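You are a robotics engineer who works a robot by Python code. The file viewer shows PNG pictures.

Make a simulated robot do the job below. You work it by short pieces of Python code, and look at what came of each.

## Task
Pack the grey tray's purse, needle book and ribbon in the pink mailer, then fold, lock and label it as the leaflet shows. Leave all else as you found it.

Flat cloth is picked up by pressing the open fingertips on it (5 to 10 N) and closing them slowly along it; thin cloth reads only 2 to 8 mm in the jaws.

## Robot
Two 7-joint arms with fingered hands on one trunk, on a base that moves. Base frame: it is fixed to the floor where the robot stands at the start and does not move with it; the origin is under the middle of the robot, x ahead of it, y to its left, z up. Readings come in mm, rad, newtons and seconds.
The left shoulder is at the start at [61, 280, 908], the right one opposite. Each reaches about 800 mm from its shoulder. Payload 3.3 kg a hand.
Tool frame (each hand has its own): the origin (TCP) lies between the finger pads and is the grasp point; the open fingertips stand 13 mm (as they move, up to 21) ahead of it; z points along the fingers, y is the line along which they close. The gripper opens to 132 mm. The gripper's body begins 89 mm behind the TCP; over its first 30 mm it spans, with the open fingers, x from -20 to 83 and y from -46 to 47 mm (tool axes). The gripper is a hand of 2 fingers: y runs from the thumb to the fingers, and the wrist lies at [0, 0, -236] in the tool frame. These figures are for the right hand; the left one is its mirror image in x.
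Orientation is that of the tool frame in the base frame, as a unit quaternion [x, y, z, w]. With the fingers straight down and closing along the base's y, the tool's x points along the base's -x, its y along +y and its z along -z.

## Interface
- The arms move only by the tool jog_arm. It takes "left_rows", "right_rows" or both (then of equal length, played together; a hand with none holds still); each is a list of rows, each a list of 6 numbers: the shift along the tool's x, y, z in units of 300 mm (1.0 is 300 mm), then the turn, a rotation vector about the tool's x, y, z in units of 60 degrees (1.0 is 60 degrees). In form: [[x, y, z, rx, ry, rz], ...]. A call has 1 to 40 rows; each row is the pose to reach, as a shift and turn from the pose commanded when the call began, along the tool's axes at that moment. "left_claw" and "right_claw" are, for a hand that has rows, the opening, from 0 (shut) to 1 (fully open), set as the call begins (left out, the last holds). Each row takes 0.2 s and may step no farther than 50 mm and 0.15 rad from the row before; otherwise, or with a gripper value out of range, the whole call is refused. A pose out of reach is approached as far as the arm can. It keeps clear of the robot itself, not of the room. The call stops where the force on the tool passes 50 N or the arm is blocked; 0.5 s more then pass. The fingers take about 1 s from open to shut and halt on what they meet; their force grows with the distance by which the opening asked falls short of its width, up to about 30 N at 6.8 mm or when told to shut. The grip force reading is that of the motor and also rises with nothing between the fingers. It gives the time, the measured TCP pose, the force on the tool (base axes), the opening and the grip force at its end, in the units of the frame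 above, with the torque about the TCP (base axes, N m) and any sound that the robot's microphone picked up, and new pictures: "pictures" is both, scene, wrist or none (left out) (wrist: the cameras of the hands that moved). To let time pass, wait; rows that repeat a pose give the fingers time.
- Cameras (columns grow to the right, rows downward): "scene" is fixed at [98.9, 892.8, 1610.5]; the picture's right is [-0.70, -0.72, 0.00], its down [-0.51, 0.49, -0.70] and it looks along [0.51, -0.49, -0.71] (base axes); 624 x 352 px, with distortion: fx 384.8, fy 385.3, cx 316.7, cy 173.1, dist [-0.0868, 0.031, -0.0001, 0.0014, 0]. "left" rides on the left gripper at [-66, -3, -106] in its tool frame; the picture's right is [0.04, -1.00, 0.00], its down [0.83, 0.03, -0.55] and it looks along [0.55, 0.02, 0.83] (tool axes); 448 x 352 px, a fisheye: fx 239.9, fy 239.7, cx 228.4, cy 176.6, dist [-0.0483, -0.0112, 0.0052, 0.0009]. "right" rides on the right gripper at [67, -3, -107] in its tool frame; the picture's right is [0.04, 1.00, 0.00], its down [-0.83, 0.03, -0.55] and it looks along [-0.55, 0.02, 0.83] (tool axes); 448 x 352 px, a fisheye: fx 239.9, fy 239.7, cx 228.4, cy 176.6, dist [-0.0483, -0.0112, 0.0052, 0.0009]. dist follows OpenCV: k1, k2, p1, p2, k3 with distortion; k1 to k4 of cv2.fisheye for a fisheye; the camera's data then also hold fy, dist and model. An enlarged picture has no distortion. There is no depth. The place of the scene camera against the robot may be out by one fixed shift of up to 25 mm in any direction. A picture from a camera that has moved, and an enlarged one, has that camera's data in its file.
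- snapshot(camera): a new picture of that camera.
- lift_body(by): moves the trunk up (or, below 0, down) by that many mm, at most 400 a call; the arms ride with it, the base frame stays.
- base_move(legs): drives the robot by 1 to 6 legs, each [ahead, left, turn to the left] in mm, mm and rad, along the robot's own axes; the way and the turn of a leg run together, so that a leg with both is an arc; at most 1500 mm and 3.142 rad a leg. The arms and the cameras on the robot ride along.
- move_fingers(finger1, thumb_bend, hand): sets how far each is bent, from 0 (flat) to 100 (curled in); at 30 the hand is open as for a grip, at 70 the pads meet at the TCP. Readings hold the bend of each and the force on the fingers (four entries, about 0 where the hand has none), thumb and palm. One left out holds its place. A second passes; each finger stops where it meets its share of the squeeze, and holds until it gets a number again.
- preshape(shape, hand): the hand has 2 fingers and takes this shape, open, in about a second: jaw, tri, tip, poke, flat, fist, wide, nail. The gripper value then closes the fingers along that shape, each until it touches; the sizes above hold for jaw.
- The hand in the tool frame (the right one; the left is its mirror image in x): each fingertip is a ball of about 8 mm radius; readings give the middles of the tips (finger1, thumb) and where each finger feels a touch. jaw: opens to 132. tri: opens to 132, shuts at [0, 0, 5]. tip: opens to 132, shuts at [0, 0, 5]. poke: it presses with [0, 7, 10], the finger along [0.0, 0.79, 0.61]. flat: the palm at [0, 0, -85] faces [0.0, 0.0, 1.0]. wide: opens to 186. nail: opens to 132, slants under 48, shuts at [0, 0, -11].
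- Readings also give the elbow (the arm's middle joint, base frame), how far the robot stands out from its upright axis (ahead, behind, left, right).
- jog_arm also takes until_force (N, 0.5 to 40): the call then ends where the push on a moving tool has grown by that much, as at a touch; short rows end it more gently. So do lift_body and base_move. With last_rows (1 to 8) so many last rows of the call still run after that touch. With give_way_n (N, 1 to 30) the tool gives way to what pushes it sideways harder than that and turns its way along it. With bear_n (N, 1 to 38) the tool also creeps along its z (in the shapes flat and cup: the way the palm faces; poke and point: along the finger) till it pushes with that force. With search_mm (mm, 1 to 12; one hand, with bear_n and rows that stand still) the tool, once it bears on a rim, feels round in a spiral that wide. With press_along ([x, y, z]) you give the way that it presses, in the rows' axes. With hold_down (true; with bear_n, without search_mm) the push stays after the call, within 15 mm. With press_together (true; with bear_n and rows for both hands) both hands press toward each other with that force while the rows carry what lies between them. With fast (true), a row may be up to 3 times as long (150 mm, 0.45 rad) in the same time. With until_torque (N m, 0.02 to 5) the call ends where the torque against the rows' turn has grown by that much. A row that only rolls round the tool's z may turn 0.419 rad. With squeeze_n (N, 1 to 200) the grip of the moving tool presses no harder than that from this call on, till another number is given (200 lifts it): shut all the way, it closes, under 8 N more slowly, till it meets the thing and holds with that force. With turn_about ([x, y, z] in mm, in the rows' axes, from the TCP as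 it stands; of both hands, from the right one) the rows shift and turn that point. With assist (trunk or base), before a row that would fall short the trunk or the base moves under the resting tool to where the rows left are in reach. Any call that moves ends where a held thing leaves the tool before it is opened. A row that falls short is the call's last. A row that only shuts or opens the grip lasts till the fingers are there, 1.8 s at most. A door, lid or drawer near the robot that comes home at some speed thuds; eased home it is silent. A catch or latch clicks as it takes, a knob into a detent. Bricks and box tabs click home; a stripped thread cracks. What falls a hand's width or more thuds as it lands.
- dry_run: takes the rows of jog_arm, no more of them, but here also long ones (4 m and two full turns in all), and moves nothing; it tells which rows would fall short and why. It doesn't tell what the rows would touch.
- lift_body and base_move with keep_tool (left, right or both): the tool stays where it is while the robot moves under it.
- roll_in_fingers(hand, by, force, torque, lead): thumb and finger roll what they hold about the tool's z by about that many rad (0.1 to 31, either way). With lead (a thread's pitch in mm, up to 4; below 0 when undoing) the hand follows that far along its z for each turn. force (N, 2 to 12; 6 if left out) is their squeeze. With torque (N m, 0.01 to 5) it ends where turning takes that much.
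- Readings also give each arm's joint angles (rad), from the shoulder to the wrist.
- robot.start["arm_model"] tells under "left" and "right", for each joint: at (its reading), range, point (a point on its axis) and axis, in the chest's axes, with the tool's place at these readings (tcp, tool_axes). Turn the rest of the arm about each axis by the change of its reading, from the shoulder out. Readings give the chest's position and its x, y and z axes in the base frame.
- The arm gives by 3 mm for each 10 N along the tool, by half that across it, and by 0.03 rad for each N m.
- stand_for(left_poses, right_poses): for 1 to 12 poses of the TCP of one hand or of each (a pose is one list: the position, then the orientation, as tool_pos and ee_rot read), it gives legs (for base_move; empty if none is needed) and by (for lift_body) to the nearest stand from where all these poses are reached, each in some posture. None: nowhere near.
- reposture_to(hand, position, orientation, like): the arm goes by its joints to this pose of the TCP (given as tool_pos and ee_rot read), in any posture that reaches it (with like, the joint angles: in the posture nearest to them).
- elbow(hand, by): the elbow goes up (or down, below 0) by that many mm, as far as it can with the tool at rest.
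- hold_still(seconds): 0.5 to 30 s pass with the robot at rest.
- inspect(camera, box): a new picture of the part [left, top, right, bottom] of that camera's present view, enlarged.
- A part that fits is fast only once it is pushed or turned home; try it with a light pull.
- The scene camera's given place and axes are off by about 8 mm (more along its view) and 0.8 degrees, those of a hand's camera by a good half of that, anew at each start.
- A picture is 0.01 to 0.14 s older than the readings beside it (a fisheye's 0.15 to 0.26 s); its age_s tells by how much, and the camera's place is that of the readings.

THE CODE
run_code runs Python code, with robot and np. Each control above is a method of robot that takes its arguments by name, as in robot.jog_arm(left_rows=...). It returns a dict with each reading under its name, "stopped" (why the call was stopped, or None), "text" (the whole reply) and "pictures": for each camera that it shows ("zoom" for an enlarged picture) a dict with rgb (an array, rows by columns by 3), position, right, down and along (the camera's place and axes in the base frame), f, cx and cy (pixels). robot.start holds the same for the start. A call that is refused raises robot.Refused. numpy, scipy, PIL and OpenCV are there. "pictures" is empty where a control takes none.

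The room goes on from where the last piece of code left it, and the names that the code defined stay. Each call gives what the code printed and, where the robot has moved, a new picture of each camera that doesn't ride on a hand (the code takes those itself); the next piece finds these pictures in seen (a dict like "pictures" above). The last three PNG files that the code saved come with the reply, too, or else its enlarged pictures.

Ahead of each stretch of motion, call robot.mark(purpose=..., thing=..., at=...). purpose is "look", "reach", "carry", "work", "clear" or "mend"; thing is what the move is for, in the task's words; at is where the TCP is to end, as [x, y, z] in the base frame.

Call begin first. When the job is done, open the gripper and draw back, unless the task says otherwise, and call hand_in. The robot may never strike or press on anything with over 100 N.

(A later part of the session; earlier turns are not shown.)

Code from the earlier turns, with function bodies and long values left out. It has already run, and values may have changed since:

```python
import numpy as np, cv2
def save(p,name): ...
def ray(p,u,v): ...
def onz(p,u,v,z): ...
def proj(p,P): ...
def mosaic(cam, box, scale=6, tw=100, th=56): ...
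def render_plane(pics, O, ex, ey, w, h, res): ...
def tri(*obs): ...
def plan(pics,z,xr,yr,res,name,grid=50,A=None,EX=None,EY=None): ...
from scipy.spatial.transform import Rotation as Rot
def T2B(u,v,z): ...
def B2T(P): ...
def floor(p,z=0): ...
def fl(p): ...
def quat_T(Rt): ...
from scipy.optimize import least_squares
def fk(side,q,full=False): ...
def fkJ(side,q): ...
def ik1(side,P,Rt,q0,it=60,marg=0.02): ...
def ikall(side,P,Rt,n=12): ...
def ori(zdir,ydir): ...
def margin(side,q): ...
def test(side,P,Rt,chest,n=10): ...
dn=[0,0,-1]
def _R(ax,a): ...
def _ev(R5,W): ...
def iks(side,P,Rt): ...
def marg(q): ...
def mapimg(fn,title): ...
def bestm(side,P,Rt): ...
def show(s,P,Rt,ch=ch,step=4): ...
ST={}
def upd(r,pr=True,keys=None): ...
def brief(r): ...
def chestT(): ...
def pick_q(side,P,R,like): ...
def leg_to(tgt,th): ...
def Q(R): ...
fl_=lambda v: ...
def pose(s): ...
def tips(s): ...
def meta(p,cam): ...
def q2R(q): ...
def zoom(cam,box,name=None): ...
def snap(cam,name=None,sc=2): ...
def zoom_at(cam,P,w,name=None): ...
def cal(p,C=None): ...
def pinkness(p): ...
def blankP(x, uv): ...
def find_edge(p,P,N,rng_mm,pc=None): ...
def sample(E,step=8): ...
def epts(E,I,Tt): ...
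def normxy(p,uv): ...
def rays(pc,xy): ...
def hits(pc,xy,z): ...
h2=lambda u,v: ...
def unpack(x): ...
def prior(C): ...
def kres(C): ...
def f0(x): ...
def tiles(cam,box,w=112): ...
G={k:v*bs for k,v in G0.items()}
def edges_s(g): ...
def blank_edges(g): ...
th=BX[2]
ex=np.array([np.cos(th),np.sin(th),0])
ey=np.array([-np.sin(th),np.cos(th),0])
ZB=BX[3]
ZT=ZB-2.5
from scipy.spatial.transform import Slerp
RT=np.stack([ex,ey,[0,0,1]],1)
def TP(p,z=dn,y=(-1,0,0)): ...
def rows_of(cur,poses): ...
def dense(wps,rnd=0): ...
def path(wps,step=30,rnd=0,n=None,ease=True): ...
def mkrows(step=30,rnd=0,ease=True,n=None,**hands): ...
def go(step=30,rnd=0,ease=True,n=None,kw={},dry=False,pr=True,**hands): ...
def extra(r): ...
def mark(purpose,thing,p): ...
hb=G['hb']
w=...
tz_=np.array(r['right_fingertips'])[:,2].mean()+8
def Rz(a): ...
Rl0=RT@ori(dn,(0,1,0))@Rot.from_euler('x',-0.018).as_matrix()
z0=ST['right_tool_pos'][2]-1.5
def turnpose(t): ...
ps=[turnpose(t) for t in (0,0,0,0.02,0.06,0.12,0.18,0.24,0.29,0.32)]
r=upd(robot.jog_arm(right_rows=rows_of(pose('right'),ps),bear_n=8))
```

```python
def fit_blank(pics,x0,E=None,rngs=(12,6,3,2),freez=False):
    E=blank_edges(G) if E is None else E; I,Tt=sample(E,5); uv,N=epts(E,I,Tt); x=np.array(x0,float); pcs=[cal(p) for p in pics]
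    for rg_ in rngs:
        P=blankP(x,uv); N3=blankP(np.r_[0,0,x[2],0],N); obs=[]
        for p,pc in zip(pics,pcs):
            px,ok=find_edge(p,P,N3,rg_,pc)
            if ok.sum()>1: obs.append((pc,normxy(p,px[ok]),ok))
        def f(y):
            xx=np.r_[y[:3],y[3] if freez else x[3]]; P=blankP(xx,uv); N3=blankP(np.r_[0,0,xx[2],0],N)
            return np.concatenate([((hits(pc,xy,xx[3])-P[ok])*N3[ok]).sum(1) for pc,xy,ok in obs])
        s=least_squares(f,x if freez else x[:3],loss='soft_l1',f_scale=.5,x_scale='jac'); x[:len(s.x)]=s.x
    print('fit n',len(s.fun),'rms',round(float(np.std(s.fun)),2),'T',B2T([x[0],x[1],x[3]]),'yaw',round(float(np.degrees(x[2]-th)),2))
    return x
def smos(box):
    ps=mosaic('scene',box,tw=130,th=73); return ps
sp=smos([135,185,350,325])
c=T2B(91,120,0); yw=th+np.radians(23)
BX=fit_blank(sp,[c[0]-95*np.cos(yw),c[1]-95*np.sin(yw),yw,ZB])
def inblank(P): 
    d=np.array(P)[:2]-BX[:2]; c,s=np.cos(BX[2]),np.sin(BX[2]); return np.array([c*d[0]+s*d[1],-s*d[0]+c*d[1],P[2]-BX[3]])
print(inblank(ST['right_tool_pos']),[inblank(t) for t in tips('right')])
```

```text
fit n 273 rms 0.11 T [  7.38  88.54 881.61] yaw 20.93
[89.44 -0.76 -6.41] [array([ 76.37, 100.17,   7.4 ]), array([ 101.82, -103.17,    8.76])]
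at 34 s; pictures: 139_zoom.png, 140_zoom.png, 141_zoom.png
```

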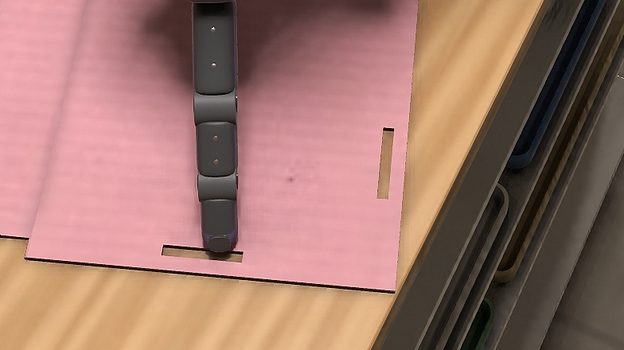

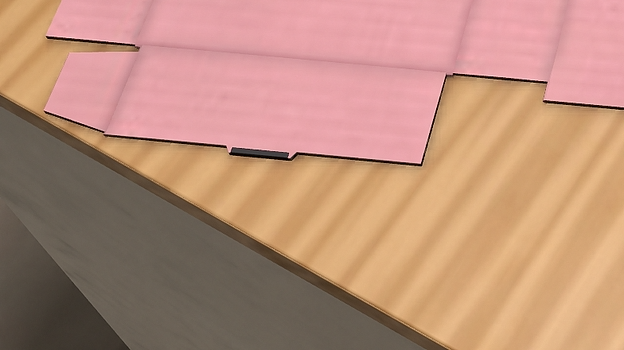

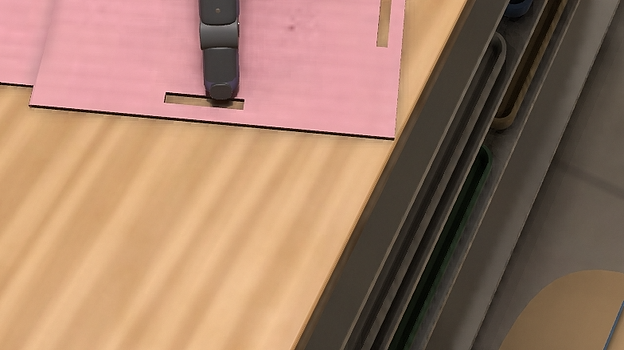

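```python
def arcturn(s,Pend,dang,n,bear,ease=True):
    P0,R0=pose(s); w=np.ones(n); 
    if ease and n>=4: w[0]=w[-1]=.35; w[1]=w[-2]=.75
    ps=[(P0+(np.r_[Pend[:2],P0[2]]-P0)*t,Rz(dang*t)@R0) for t in np.cumsum(w)/w.sum()]
    rows=rows_of((P0,R0),ps); d=robot.dry_run(**{s+'_rows':rows}); assert 'would fall short' not in d['text'],d['text']
    r=upd(robot.jog_arm(**{s+'_rows':rows},bear_n=bear)); extra(r); print(r[s+'_finger forces'],r[s+'_torque']); return r
mark('work','pink mailer',T2B(81.3,118.4,875))
arcturn('right',T2B(81.3,118.4,0),np.radians(69),13,8)
R5=snap('right','r.png')
```

```text
t 36.5 stopped: None
  left T [  79.5  548.  1010.9] F [-0.5  0.2  1.1] open 132.0 g 0.1 q [ 2.07  0.88 -2.26  1.87 -1.2   0.21 -0.65]
  right T [ 81.2 120.  874.5] F [ 0.8 -0.4  8.1] open 185.8 g 0.0 q [ 1.71 -0.27 -2.45  1.32 -0.69  0.34 -0.04]
  >> right_touch: [[0.7, 102.2, -7.2], [-0.1, -102.9, -9.5]]
  >> right joints allow a turn about the tool's z of: [3.665, -0.349]
  >> stops so far: 1
[4.0, 0.1, 0.0, 0.0, 4.3, 0.0] [0.02, 0.01, -0.43]
at 36 s; pictures: scene, r.png
```

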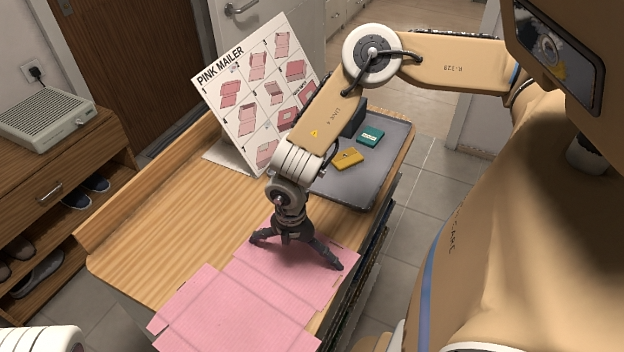

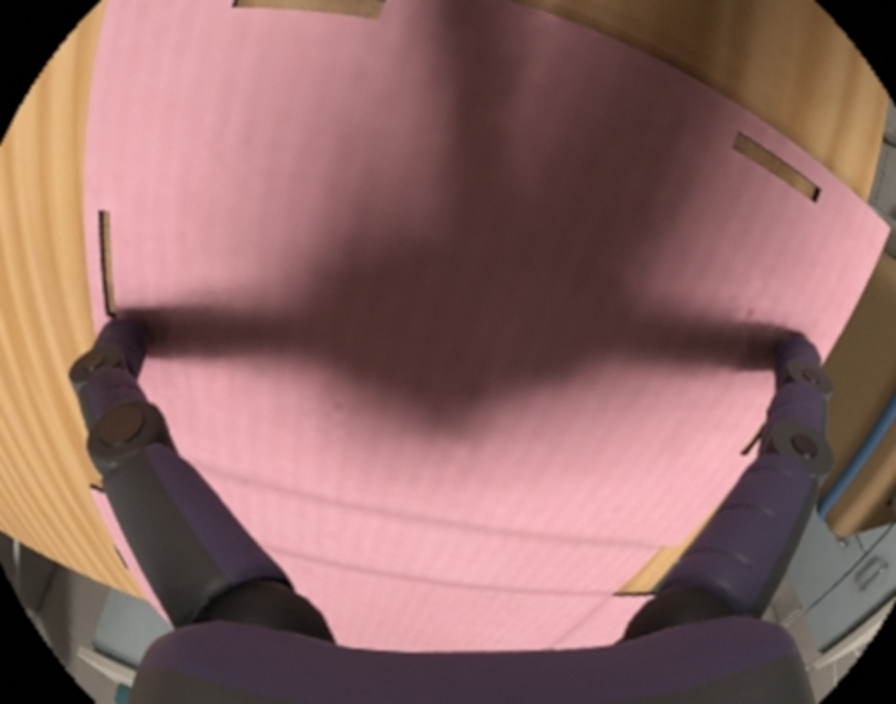

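```python
sp=smos([135,215,365,350])
c=T2B(81,120,0); yw=th+np.radians(82)
BX=fit_blank(sp,[c[0]-84*np.cos(yw),c[1]-84*np.sin(yw),yw,ZB],rngs=(20,12,6,3,2))
print(inblank(ST['right_tool_pos']),[inblank(t) for t in tips('right')])
L3=snap('left','l.png')
plan([cal(p) for p in sp],ZB,(-100,300),(-60,460),2,'plan.png',grid=50);
```

```text
fit n 125 rms 0.16 T [ 70.01  38.9  881.61] yaw 82.31
[81.9  -0.24 -7.11] [array([55.67, 98.05,  6.98]), array([ 107.68, -100.16,    7.77])]
at 36 s; pictures: l.png, plan.png
```

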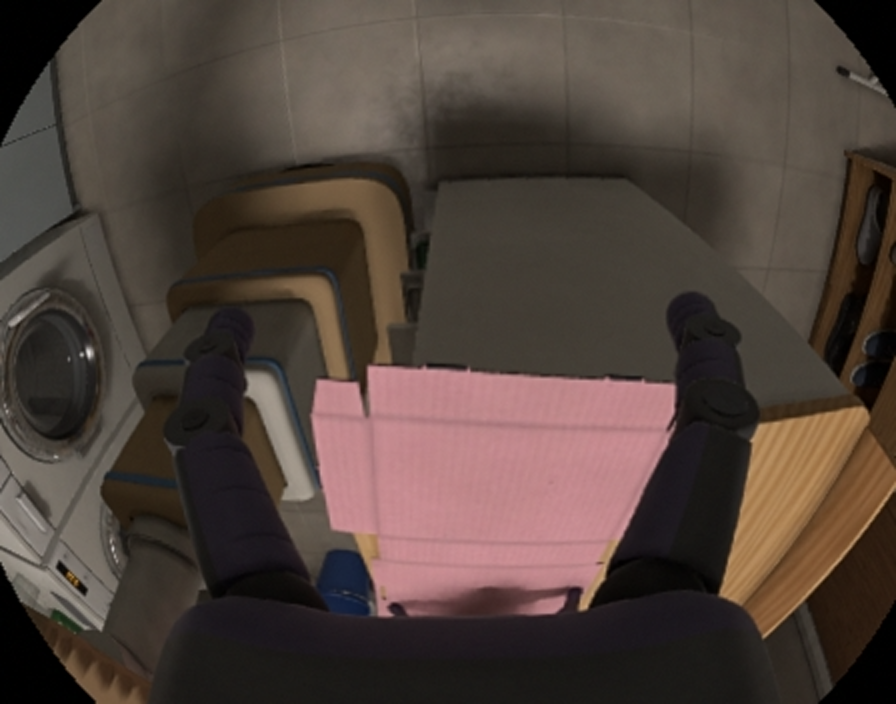

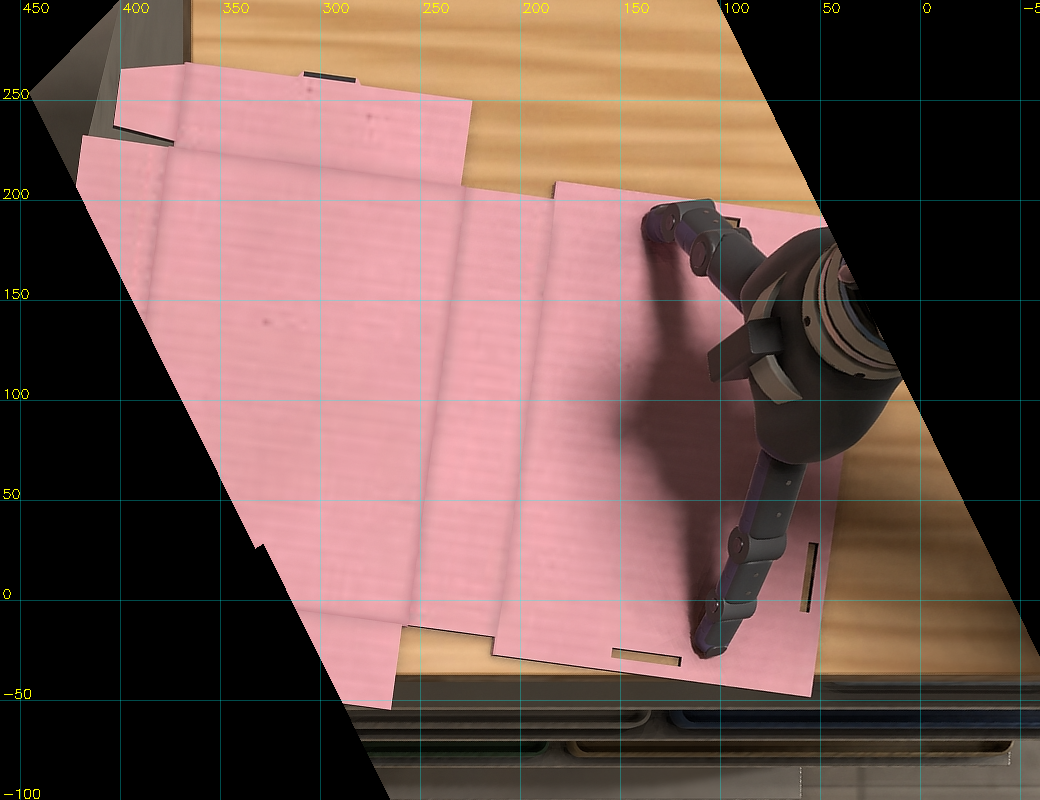

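```python
mark('work','pink mailer',T2B(80.5,110,875))
arcturn('right',T2B(80.5,110,0),np.radians(9),3,8,ease=False)
sp=smos([135,215,365,350])
c=T2B(80.5,110,0); yw=th+np.radians(90)
BX=fit_blank(sp,[c[0]-81*np.cos(yw),c[1]-81*np.sin(yw),yw,ZB],rngs=(12,6,3,2))
L3=snap('left','l.png'); save(seen['scene'],'s.png')
```

```text
t 37.6 stopped: None
  left T [  79.6  548.1 1010.8] F [-0.1 -0.4 -0.7] open 132.0 g 0.0 q [ 2.07  0.88 -2.26  1.87 -1.2   0.21 -0.65]
  right T [ 82.6 109.7 875.5] F [-0.1  1.   8.5] open 185.1 g 0.0 q [ 1.74 -0.25 -2.48  1.37 -0.64  0.32 -0.17]
  >> right_touch: [[-0.5, 103.2, -6.9], [0.6, -100.7, -9.5]]
  >> right joints allow a turn about the tool's z of: [3.665, -2.793]
  >> stops so far: 1
[4.5, 0.0, 0.1, 0.0, 3.9, 0.0] [-0.06, 0.07, -0.43]
fit n 109 rms 0.2 T [ 74.88  33.29 881.61] yaw 87.81
at 38 s; pictures: scene, l.png, s.png
```

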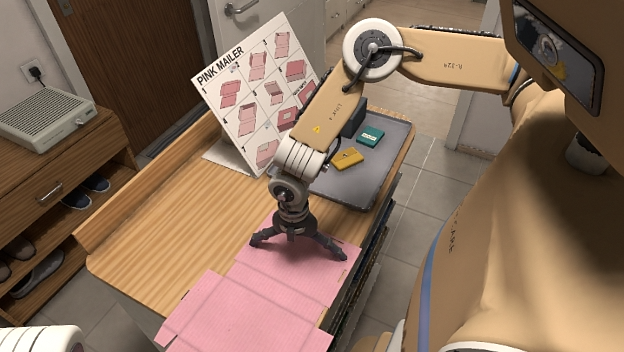

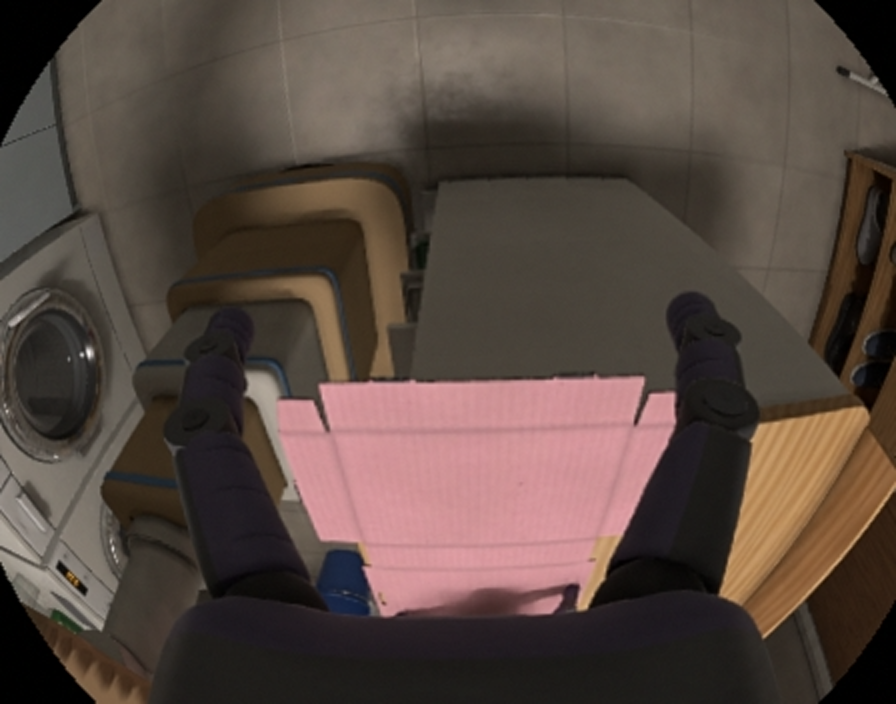

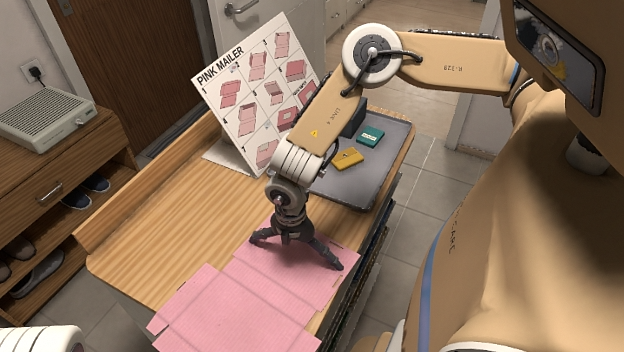

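```python
P,R=pose('right')
w=(T2B(84,100,925),R)
mark('clear','pink mailer',w)
go(right=[w],n=3,ease=False,pr=False)
w=TP((100,-202,965),dn,(-0.84,0.54,0))
mark('reach','purse',w)
r=go(right=[TP((92,-30,975),dn,(-0.96,0.25,0)),w],step=35,rnd=40,kw=dict(right_claw=0.45))
print(r['right_fingertips'],r['right_bend'])
R6=snap('right','r.png')
plan([cal(R6)],ZT+18,(0,260),(-400,-120),3,'c.png',grid=20);
```

```text
>> right joints allow a turn about the tool's z of: [3.491, -2.793]
  >> stops so far: 1
t 41.9 stopped: None
  left T [  80.6  546.  1009.8] F [-0.4 -0.6  0.8] open 132.0 g 0.0 q [ 2.08  0.88 -2.26  1.87 -1.21  0.21 -0.66]
  right T [  99.5 -202.   964.4] F [-0.4  0.  -0.6] open 81.6 g 0.1 q [ 1.89  0.76 -2.23  1.63 -1.11  0.2  -0.18]
  >> right joints allow a turn about the tool's z of: [3.316, -2.793]
  >> stops so far: 1
[[0.3, 49.2, 4.9], [-0.3, -50.5, 4.8]] [45.0, 46.0]
at 42 s; pictures: scene, r.png, c.png
```

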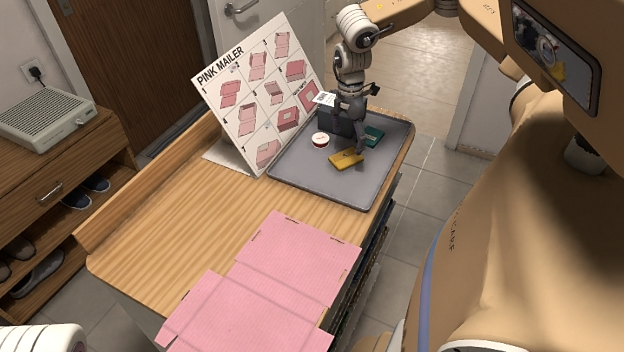

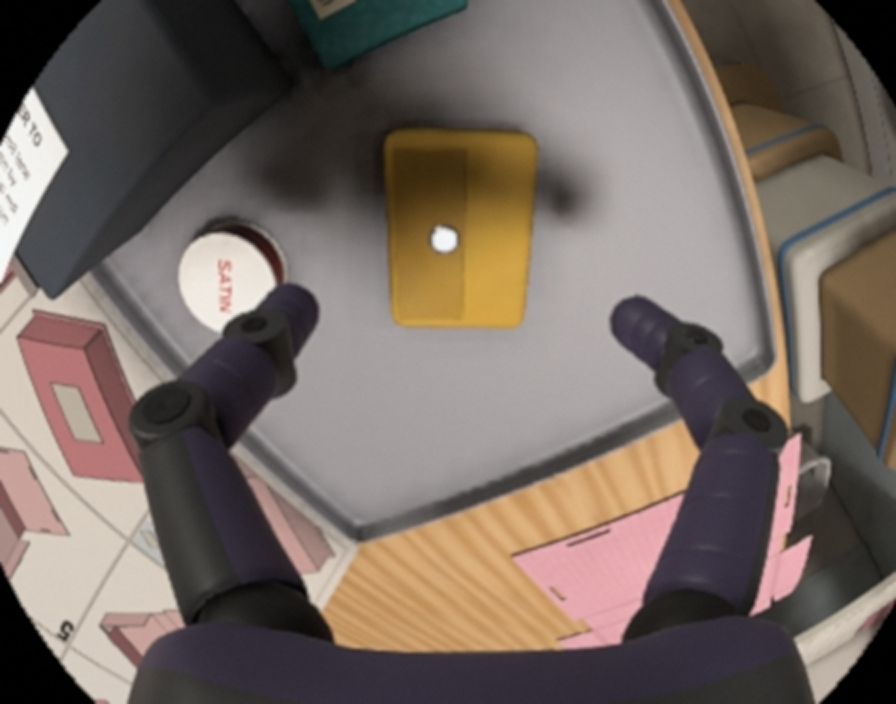

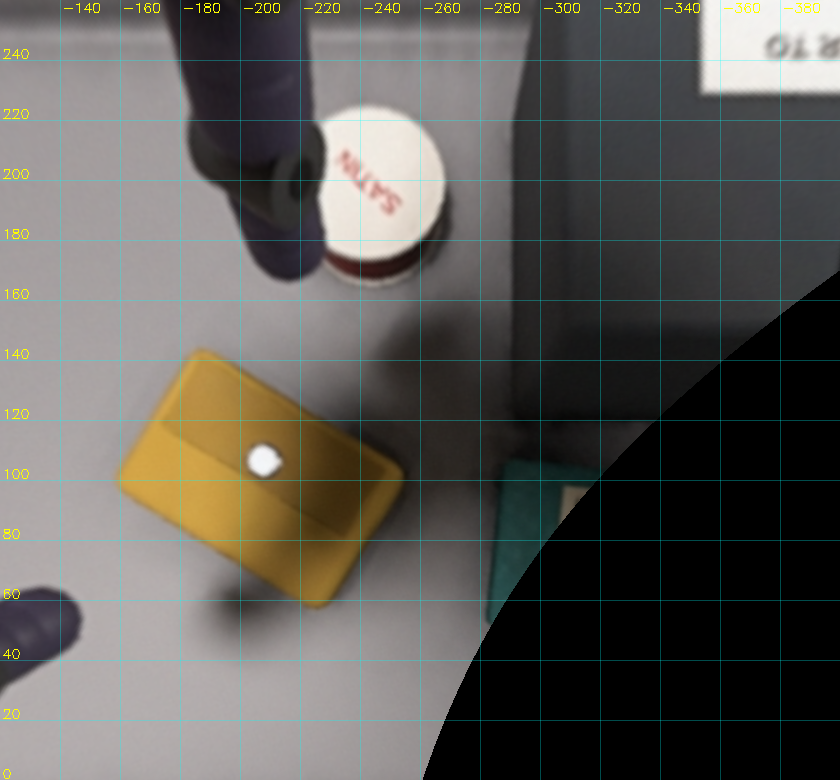

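```python
def rel(s,d,n=1):
    P,R=pose(s); return [fl_(np.r_[R.T@(RT@np.array(d,float))*(i+1)/n/300,0,0,0]) for i in range(n)]
yd=(-0.852,0.523,0)
mark('reach','purse',T2B(100.8,-206,896))
go(right=[TP((100.8,-206,903),dn,yd)],pr=False)
rows=rel('right',(0,0,-14),5); rows.append(rel('right',(0,0,-12.5))[0])
r=upd(robot.jog_arm(right_rows=rows,until_force=2,last_rows=1)); extra(r)
print([B2T(t) for t in tips('right')],r['right_finger forces'])
```

```text
>> right joints allow a turn about the tool's z of: [3.491, -2.793]
  >> stops so far: 1
t 45.3 stopped: None
  left T [  80.5  546.  1009.8] F [-0.3 -0.4 -0.3] open 132.0 g 0.1 q [ 2.07  0.88 -2.26  1.87 -1.2   0.21 -0.66]
  right T [ 102.3 -206.2  900. ] F [-0.5 -0.1  1.4] open 81.8 g 0.0 q [ 1.67  0.73 -2.19  1.51 -1.02  0.1  -0.26]
  >> right joints allow a turn about the tool's z of: [3.491, -2.793]
  >> a touch in row 4; it went on from row 6
  >> stops so far: 1
[array([  59.89, -179.99,  894.86]), array([ 145.45, -232.51,  895.34])] [0.0, 0.1, 0.0, 0.0, 0.1, 0.1]
at 45 s; pictures: scene
```

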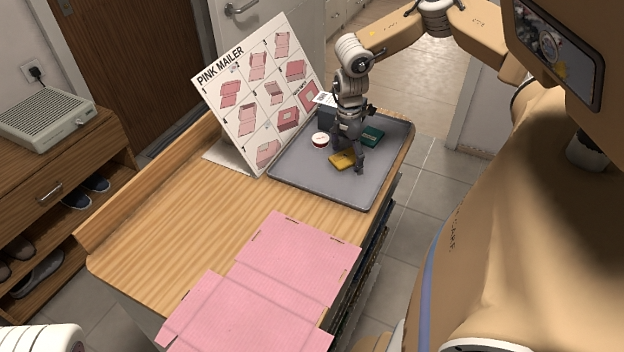

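```python
Z6=[[0,0,0,0,0,0]]
def BP(a,b,h): 
    p=blankP(BX,(a,b))[0]; p[2]=ZB+h; return p
def BR(z,y): return Rz(BX[2])@ori(z,y)    # orientation in the blank's axes (a,b,up)
mark('reach','purse',np.array(ST['right_tool_pos']))
r=upd(robot.jog_arm(right_rows=Z6,right_claw=0.2,squeeze_n=10)); extra(r); print(r['right_finger forces'],r['right_fingertips'])
assert 45<r['right_opening']<65
P,R=pose('right'); Rp=BR(dn,(0,1,0))
mark('carry','purse',BP(85,62,16))
r=go(right=[(P+[0,0,55],R),(BP(75,62,65),Rp),(BP(85,62,21),Rp)],step=32,rnd=45)
print(r['right_finger forces']); R7=snap('right','r.png')
```

```text
t 46.5 stopped: None
  left T [  80.5  545.9 1009.8] F [-0.2  0.   0.5] open 132.0 g 0.1 q [ 2.07  0.88 -2.26  1.87 -1.2   0.21 -0.66]
  right T [ 102.4 -206.   899.9] F [ 1.  -0.3 -0.7] open 53.2 g 10.4 q [ 1.67  0.73 -2.19  1.51 -1.02  0.1  -0.27]
  >> left_mean force: [-0.05, -0.05, 0.22]
  >> right_mean force: [0.1, 0.22, 0.06]
  >> right_touch: [[0.3, 29.1, 4.3], [0.1, -28.5, 4.0]]
  >> right joints allow a turn about the tool's z of: [3.491, -2.793]
  >> stops so far: 1
[8.9, 0.0, 0.0, 0.0, 8.8, 0.0] [[-0.5, 33.2, 4.4], [-0.4, -34.6, 4.7]]
t 50.9 stopped: None
  left T [  80.   547.8 1011.6] F [ 0.3 -0.3  0. ] open 132.0 g 0.1 q [ 2.07  0.88 -2.26  1.87 -1.2   0.21 -0.65]
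  right T [ 16.1 119.8 903.7] F [ 0.2 -0.1 -1.2] open 52.8 g 10.0 q [ 1.6  -0.08 -2.    1.64 -1.13 -0.02  0.16]
  >> right_touch: [[0.2, 29.4, 4.6], [0.1, -29.1, 3.1]]
  >> right joints allow a turn about the tool's z of: [2.967, -2.793]
  >> stops so far: 1
[9.4, 0.0, 0.1, 0.1, 9.3, 0.0]
at 51 s; pictures: scene, r.png
```

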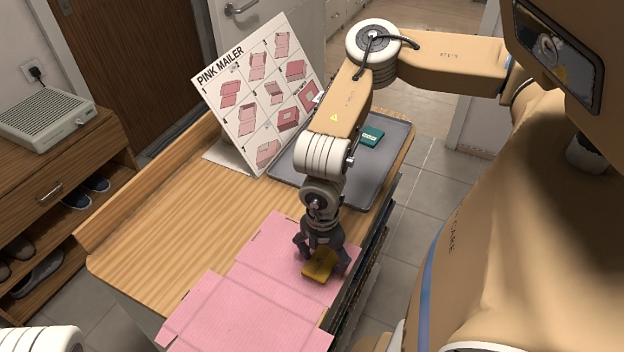

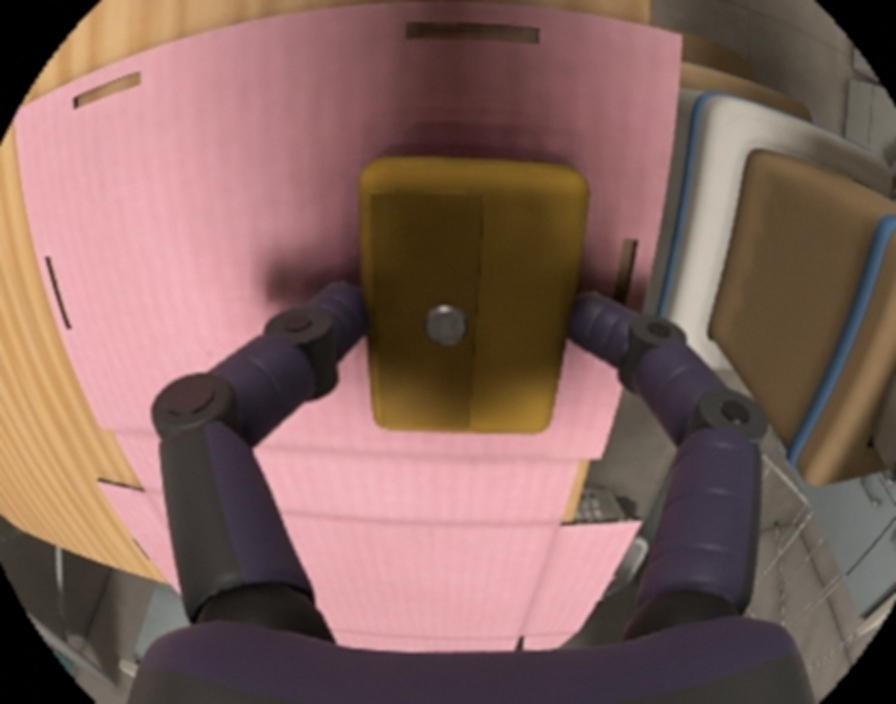

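```python
def touch(s,d,step=2.5,F=2.5,back=0,**kw):
    n=max(1,int(np.ceil(np.linalg.norm(d)/step))); rows=rel(s,d,n)
    if back: rows.append(rel(s,np.array(d)*(1-back/np.linalg.norm(d)))[0]); kw['last_rows']=1
    r=upd(robot.jog_arm(**{s+'_rows':rows},until_force=F,**kw)); extra(r); return r
def extra(r):
    known_=set(robot.start.keys())
    for ln in r['text'].split('\n'):
        if ln.split(':')[0] not in known_ and not ln.startswith(('stops so far','stopped in','left joints allow','right joints allow')): print('  >>',ln)
def brief(r):
    print('t',r.get('time_s'),'stopped:',r.get('stopped'))
    for s in ACTIVE:
        print(' ',s,'T',B2T(r[s+'_tool_pos']).round(1),'F',(RT.T@np.array(r[s+'_contact_force'])).round(1),'open',r[s+'_opening'],'ff',r[s+'_finger forces'][0],r[s+'_finger forces'][4],'q',np.array(r[s+'_joint angles']))
ACTIVE=['right']
touch('right',(0,0,-9))
P,R=pose('right')
mark('clear','purse',P+[0,0,50])
upd(robot.jog_arm(right_rows=Z6,right_claw=72/186))
w=TP((76,-324,950),dn,(0.1,0.995,0))
go(right=[(P+[0,0,45],R)],n=2,ease=False,pr=False)
mark('reach','needle book',w)
r=go(right=[TP((45,-80,975),dn,(-0.7,0.7,0)),w],step=38,rnd=50,kw=dict(right_claw=97/186))
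R8=snap('right','r.png')
plan([cal(R8)],897,(0,260),(-420,-180),3,'c.png',grid=20);
```

```text
t 52.2 stopped: stopped in row 4 (right hand): the force on the tool changed by as much as was asked; the commanded pose now lies on the row's line, as far along as the tool got
  right T [ 16.  121.4 898.5] F [ 0.6 -1.1  1.7] open 52.8 ff 9.5 10.1 q [ 1.58 -0.08 -2.01  1.62 -1.13 -0.02  0.15]
  >> right_touch: [[0.0, 28.9, 4.4], [-0.2, -29.2, 5.2]]
t 53.3 stopped: None
  right T [ 17.4 120.8 898.2] F [ 0.4 -0.1 -0.2] open 72.1 ff 0.0 0.1 q [ 1.58 -0.08 -2.01  1.62 -1.13 -0.02  0.15]
t 57.9 stopped: None
  right T [  77.5 -324.9  949.7] F [-0.2 -0.2 -0.5] open 96.8 ff 0.0 0.0 q [ 1.76  1.01 -2.1   1.4  -1.23  0.16  0.45]
at 58 s; pictures: scene, r.png, c.png
```

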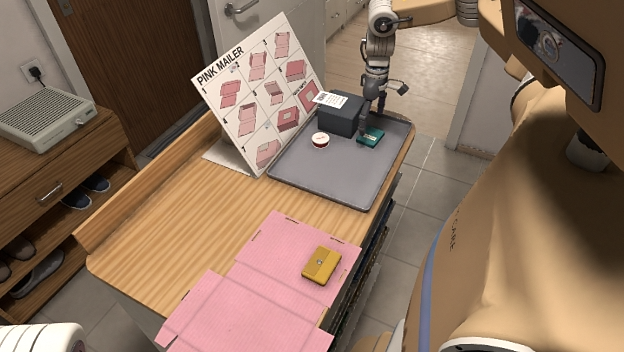

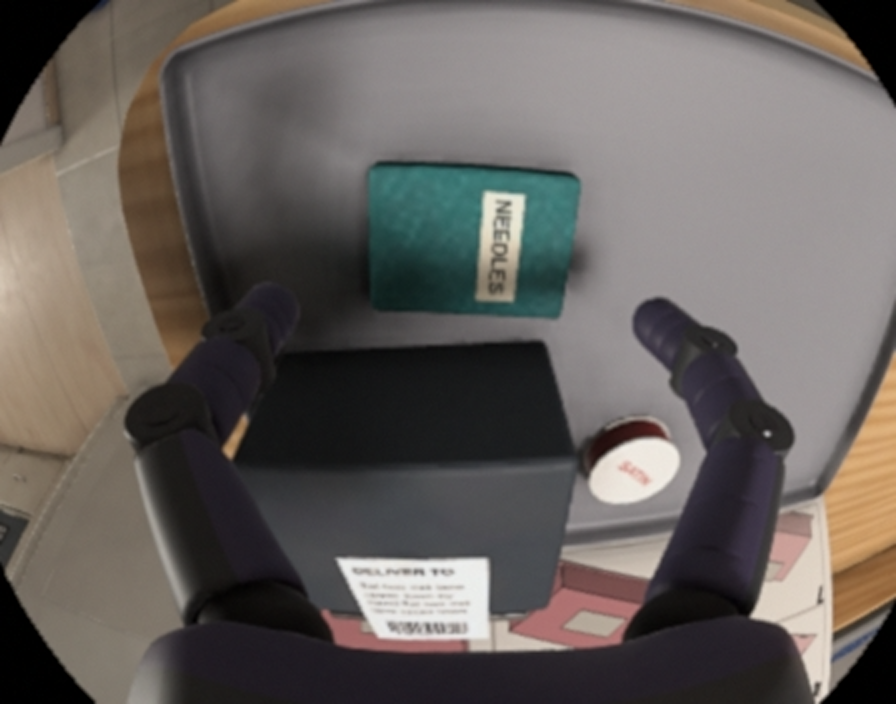

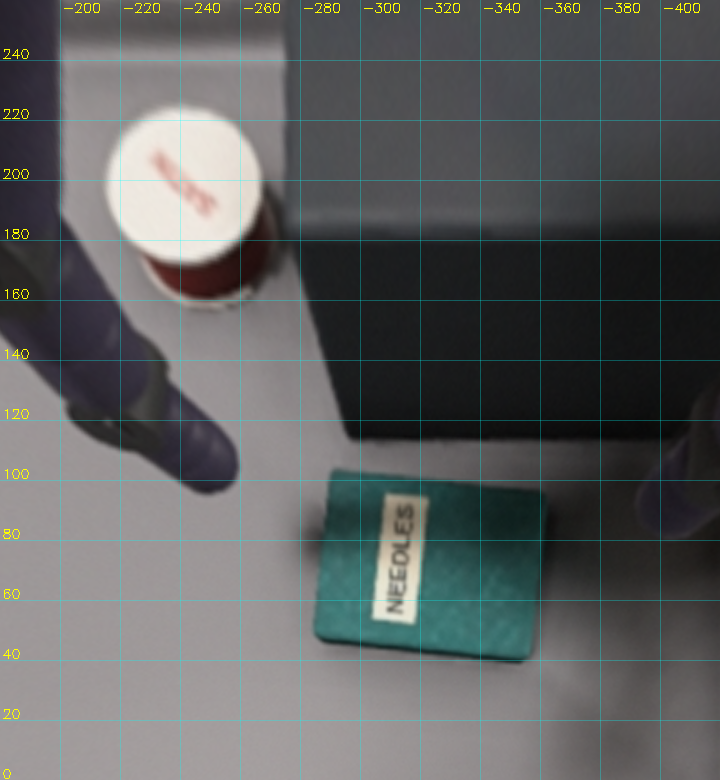

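```python
labR8=zoom('right',[150,255,270,340],'a.png')
yd=(0.1,0.995,0)
mark('reach','needle book',T2B(73,-323,899))
go(right=[TP((73,-323,903),dn,yd)],pr=False)
touch('right',(0,0,-8),step=2,back=0.8)
r=upd(robot.jog_arm(right_rows=Z6,right_claw=50/186,squeeze_n=8)); extra(r)
assert 62<r['right_opening']<80
P,R=pose('right'); Rp=BR(dn,(1,0,0))
mark('carry','needle book',BP(85,-62,15))
r=go(right=[(P+[0,0,45],R),(BP(70,-62,62),Rp),(BP(85,-62,20),Rp)],step=34,rnd=35); extra(r)
R7=snap('right','r.png')
```

```text
t 60.9 stopped: None
  right T [  74.9 -321.8  897.7] F [-0.7 -0.4 -0.2] open 96.9 ff 0.1 0.0 q [ 1.61  0.99 -2.09  1.35 -1.09  0.12  0.46]
  >> a touch in row 4; it went on from row 5
t 62.2 stopped: None
  right T [  74.9 -321.8  897.8] F [-0.7 -0.3 -0.5] open 69.1 ff 7.9 7.9 q [ 1.61  0.99 -2.09  1.35 -1.09  0.12  0.46]
  >> left_mean force: [-0.02, 0.06, -0.11]
  >> right_mean force: [0.06, 0.34, 0.33]
  >> right_touch: [[-0.4, 34.1, 5.7], [0.1, -41.5, 5.3]]
t 67.0 stopped: None
  right T [140.3 112.6 901.7] F [ 0.8 -0.7 -0.1] open 69.1 ff 7.9 7.9 q [ 1.5  -0.22 -2.    0.83 -1.2   0.21  1.12]
  >> right_touch: [[-0.1, 34.0, 5.3], [0.6, -41.5, 4.7]]
  >> right_touch: [[-0.1, 34.0, 5.3], [0.6, -41.5, 4.7]]
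at 67 s; pictures: scene, a.png, r.png
```

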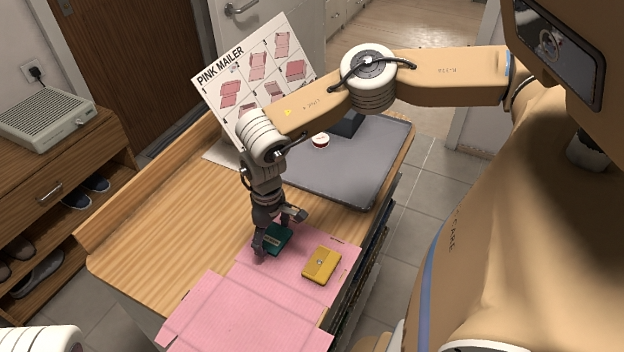

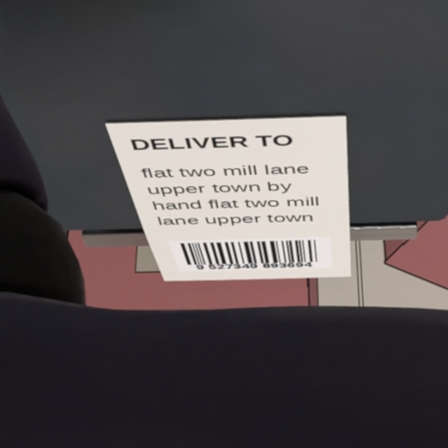

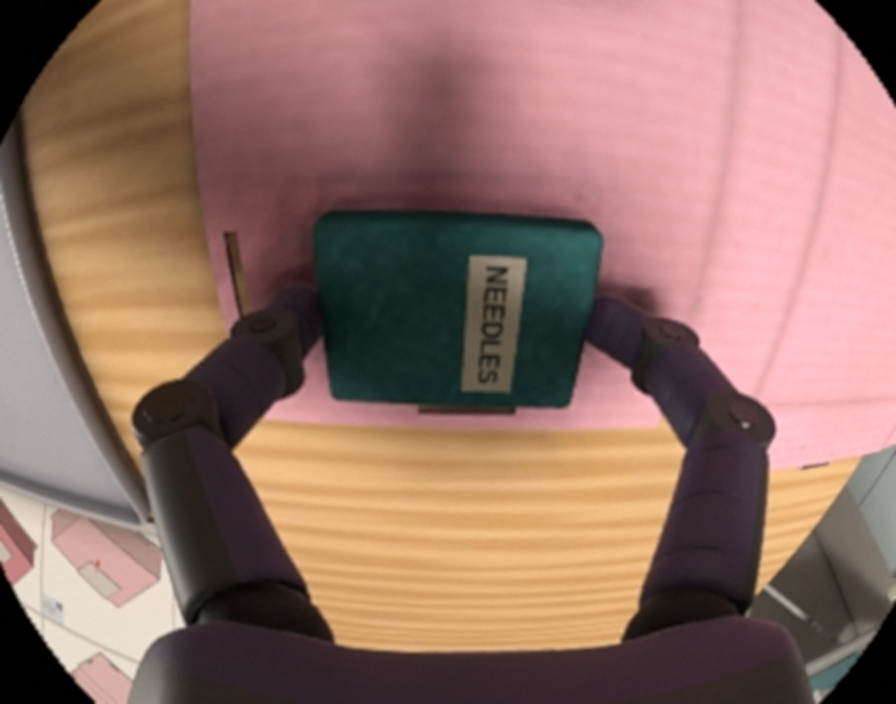

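```python
touch('right',(0,0,-10))
P,R=pose('right')
mark('clear','needle book',P+[0,0,45])
upd(robot.jog_arm(right_rows=Z6,right_claw=86/186))
go(right=[(P+[0,0,45],R)],n=2,ease=False,pr=False)
yd=(-0.92,0.38,0); w=TP((198,-243,950),dn,yd)
mark('reach','ribbon',w)
r=go(right=[TP((165,-70,965),dn,(-0.6,0.8,0)),w],step=38,rnd=50,kw=dict(right_claw=72/186))
R9=snap('right','r.png')
plan([cal(R9)],900,(100,300),(-340,-140),3,'c.png',grid=20);
```

```text
t 68.3 stopped: stopped in row 4 (right hand): the force on the tool changed by as much as was asked; the commanded pose now lies on the row's line, as far along as the tool got
  right T [140.8 114.2 897.6] F [ 0.  -0.2 -0.6] open 68.6 ff 7.9 7.8 q [ 1.49 -0.23 -2.01  0.81 -1.2   0.22  1.11]
  >> right_touch: [[-0.6, 33.2, 5.1], [0.5, -41.5, 3.4]]
t 69.4 stopped: None
  right T [140.7 114.2 897.6] F [-0.3  0.7  0.4] open 88.9 ff 0.0 0.0 q [ 1.49 -0.23 -2.01  0.81 -1.2   0.22  1.11]
t 73.7 stopped: None
  right T [ 198.6 -242.7  952.7] F [-0.4 -0.9  0.4] open 71.2 ff 0.0 0.1 q [ 1.67  0.41 -2.32  0.73 -1.11  0.57 -0.79]
at 74 s; pictures: scene, r.png, c.png
```

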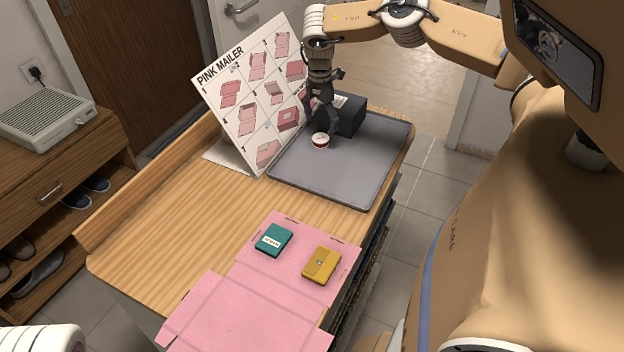

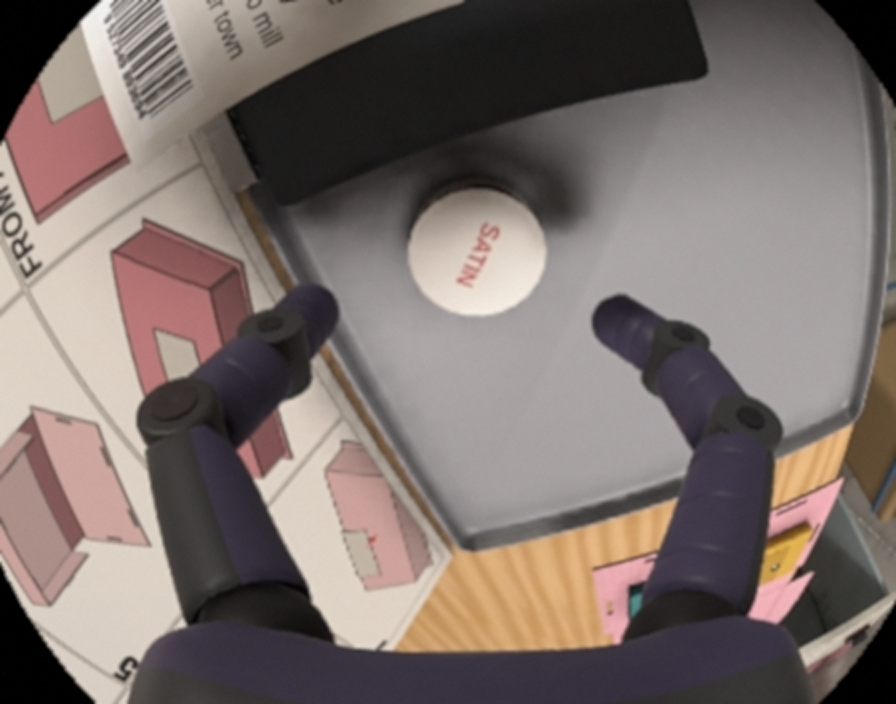

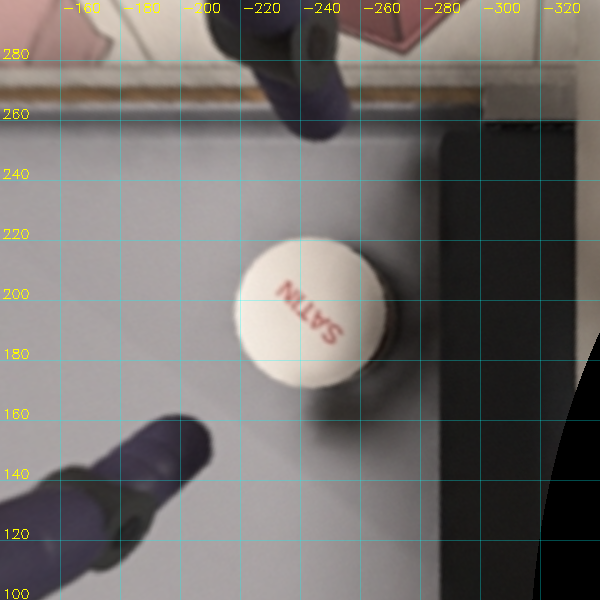

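```python
labR9=zoom('right',[30,0,160,110],'a.png')
mark('reach','ribbon',T2B(196.5,-243.5,899.5))
go(right=[TP((196.5,-243.5,900),dn,yd)],step=20)
r=upd(robot.jog_arm(right_rows=Z6,right_claw=30/186,squeeze_n=8)); extra(r)
assert 38<r['right_opening']<55
P,R=pose('right'); Rp=BR(dn,(1,0.12,0))
mark('carry','ribbon',BP(72,0,15))
r=go(right=[(P+[0,0,40],R),(BP(60,0,68),Rp),(BP(72,0,21),Rp)],step=34,rnd=35)
R7=snap('right','r.png')
```

```text
t 75.8 stopped: None
  right T [ 198.3 -244.4  899.1] F [ 0.3 -0.1  0.8] open 70.9 ff 0.1 0.1 q [ 1.51  0.35 -2.38  0.56 -0.99  0.64 -0.78]
t 76.9 stopped: None
  right T [ 197.8 -244.5  898.6] F [ 0.3 -0.7  0.7] open 46.1 ff 7.2 7.1 q [ 1.52  0.35 -2.37  0.57 -1.    0.62 -0.78]
  >> left_mean force: [0.01, 0.08, 0.34]
  >> right_mean force: [-0.04, 0.18, 0.04]
  >> right_touch: [[-0.1, 24.9, 5.6], [-1.3, -24.7, 4.3]]
t 81.2 stopped: None
  right T [ 76.4 106.5 902.3] F [-0.3  0.3 -0.5] open 45.3 ff 7.6 7.4 q [ 1.57 -0.04 -1.98  1.38 -1.15  0.06  1.33]
  >> right_touch: [[-0.3, 24.9, 5.5], [-0.8, -23.3, 4.9]]
at 81 s; pictures: scene, a.png, r.png
```

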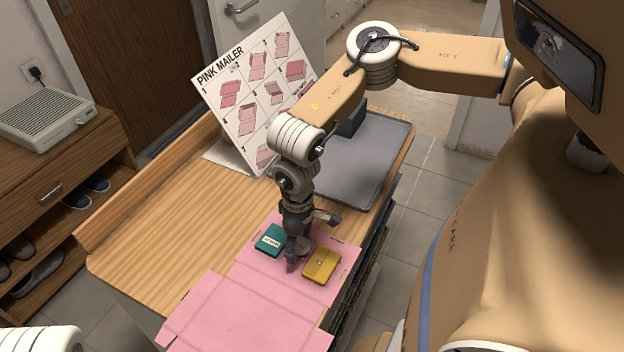

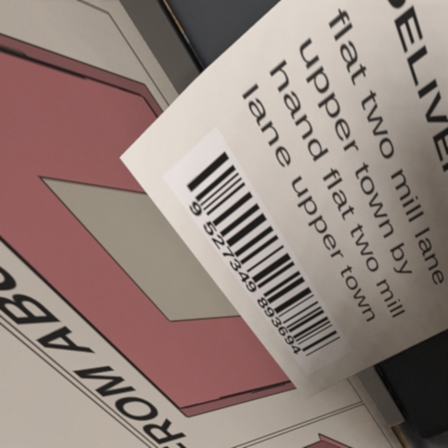

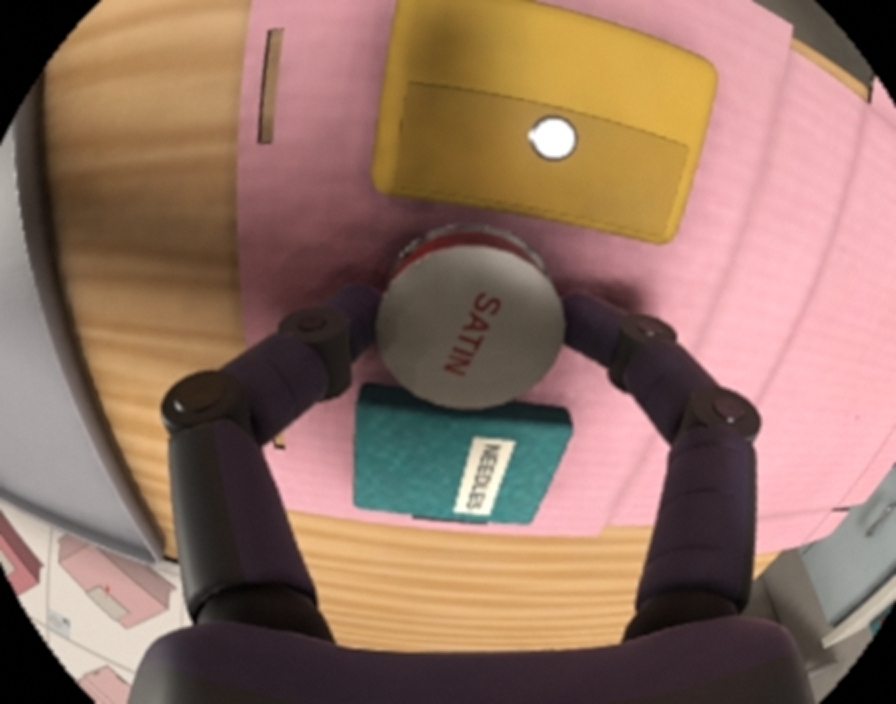

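```python
touch('right',(0,0,-10),F=3)
P,R=pose('right')
mark('clear','ribbon',P+[0,0,45])
upd(robot.jog_arm(right_rows=Z6,right_claw=64/186))
go(right=[(P+[0,0,45],R)],n=2,ease=False)
def best(s,P,R,like=None,pr=True):
    c,A=chestT(); q,E=iks(s,A.T@(np.array(P)-c),A.T@R)
    like=np.array(ST[s+'_joint angles']) if like is None else like
    k=(np.abs(q[:,2]-like[2])<0.9)&(np.abs(q[:,4]-like[4])<1.6)
    if not k.any():
        if pr: print(s,'none in family; others',len(q))
        return None
    i=np.argmax(marg(q[k]))
    if pr: print(s,B2T(P).round(0),q[k][i],round(marg(q[k][i]),2),'elbow',B2T(c+A@E[k][i]).round(0))
    return q[k][i]
def lean(da,db=0): return (np.tan(np.radians(da)),np.tan(np.radians(db)),-1)
for l in (20,30,40): best('right',BP(245,0,12),BR(lean(l),(0,1,0)))
for b,h in ((160,0),(110,45),(80,40),(-140,10),(-80,40)): best('left',BP(320,b,h),BR(dn,(0,1,0)))
sp=smos([135,200,365,350]); BX=fit_blank(sp,BX,rngs=(4,2))
```

```text
t 82.5 stopped: stopped in row 4 (right hand): the force on the tool changed by as much as was asked; the commanded pose now lies on the row's line, as far along as the tool got
  right T [ 76.3 106.4 895.6] F [0.5 0.  1.4] open 45.3 ff 7.6 7.8 q [ 1.55 -0.05 -1.99  1.36 -1.15  0.06  1.33]
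  >> right_touch: [[-0.4, 25.2, 5.4], [-1.2, -24.2, 4.9]]
t 83.8 stopped: None
  right T [ 78.1 105.  897.4] F [ 0.1 -1.1  1. ] open 68.2 ff 0.5 0.0 q [ 1.55 -0.05 -1.99  1.36 -1.15  0.06  1.32]
t 84.7 stopped: None
  right T [ 75.8 108.8 941. ] F [0.2 0.2 0.6] open 63.6 ff 0.0 0.0 q [ 1.64 -0.04 -1.92  1.44 -1.23  0.1   1.38]
right [ 84. 278. 894.] [ 1.3  -0.31 -1.67  0.8  -1.06 -0.03 -0.48] 0.09 elbow [ -25.    9. 1225.]
right [ 84. 278. 894.] [ 1.2  -0.12 -1.57  1.04 -0.93 -0.09 -0.54] 0.29 elbow [ -17.  -46. 1197.]
right [ 84. 278. 894.] [ 1.13  0.02 -1.58  1.16 -0.75 -0.04 -0.6 ] 0.43 elbow [ -21.  -86. 1176.]
left [-73. 359. 882.] [ 1.67  0.21 -2.34  2.26 -0.9  -0.37  0.3 ] 0.23 elbow [  22.  491. 1309.]
left [-23. 357. 927.] [ 1.77  0.33 -2.17  2.19 -1.03 -0.15  0.18] 0.32 elbow [  14.  523. 1338.]
left [  7. 356. 922.] [ 1.76  0.34 -2.18  2.06 -1.01 -0.09  0.06] 0.39 elbow [  14.  524. 1336.]
left none in family; others 24
left [167. 350. 922.] [ 1.65  0.16 -2.12  1.15 -1.1   0.27 -0.54] 0.37 elbow [  23.  471. 1306.]
fit n 131 rms 0.17 T [ 74.8   33.1  881.61] yaw 88.02
at 85 s; pictures: scene, 227_zoom.png, 228_zoom.png, 229_zoom.png
```

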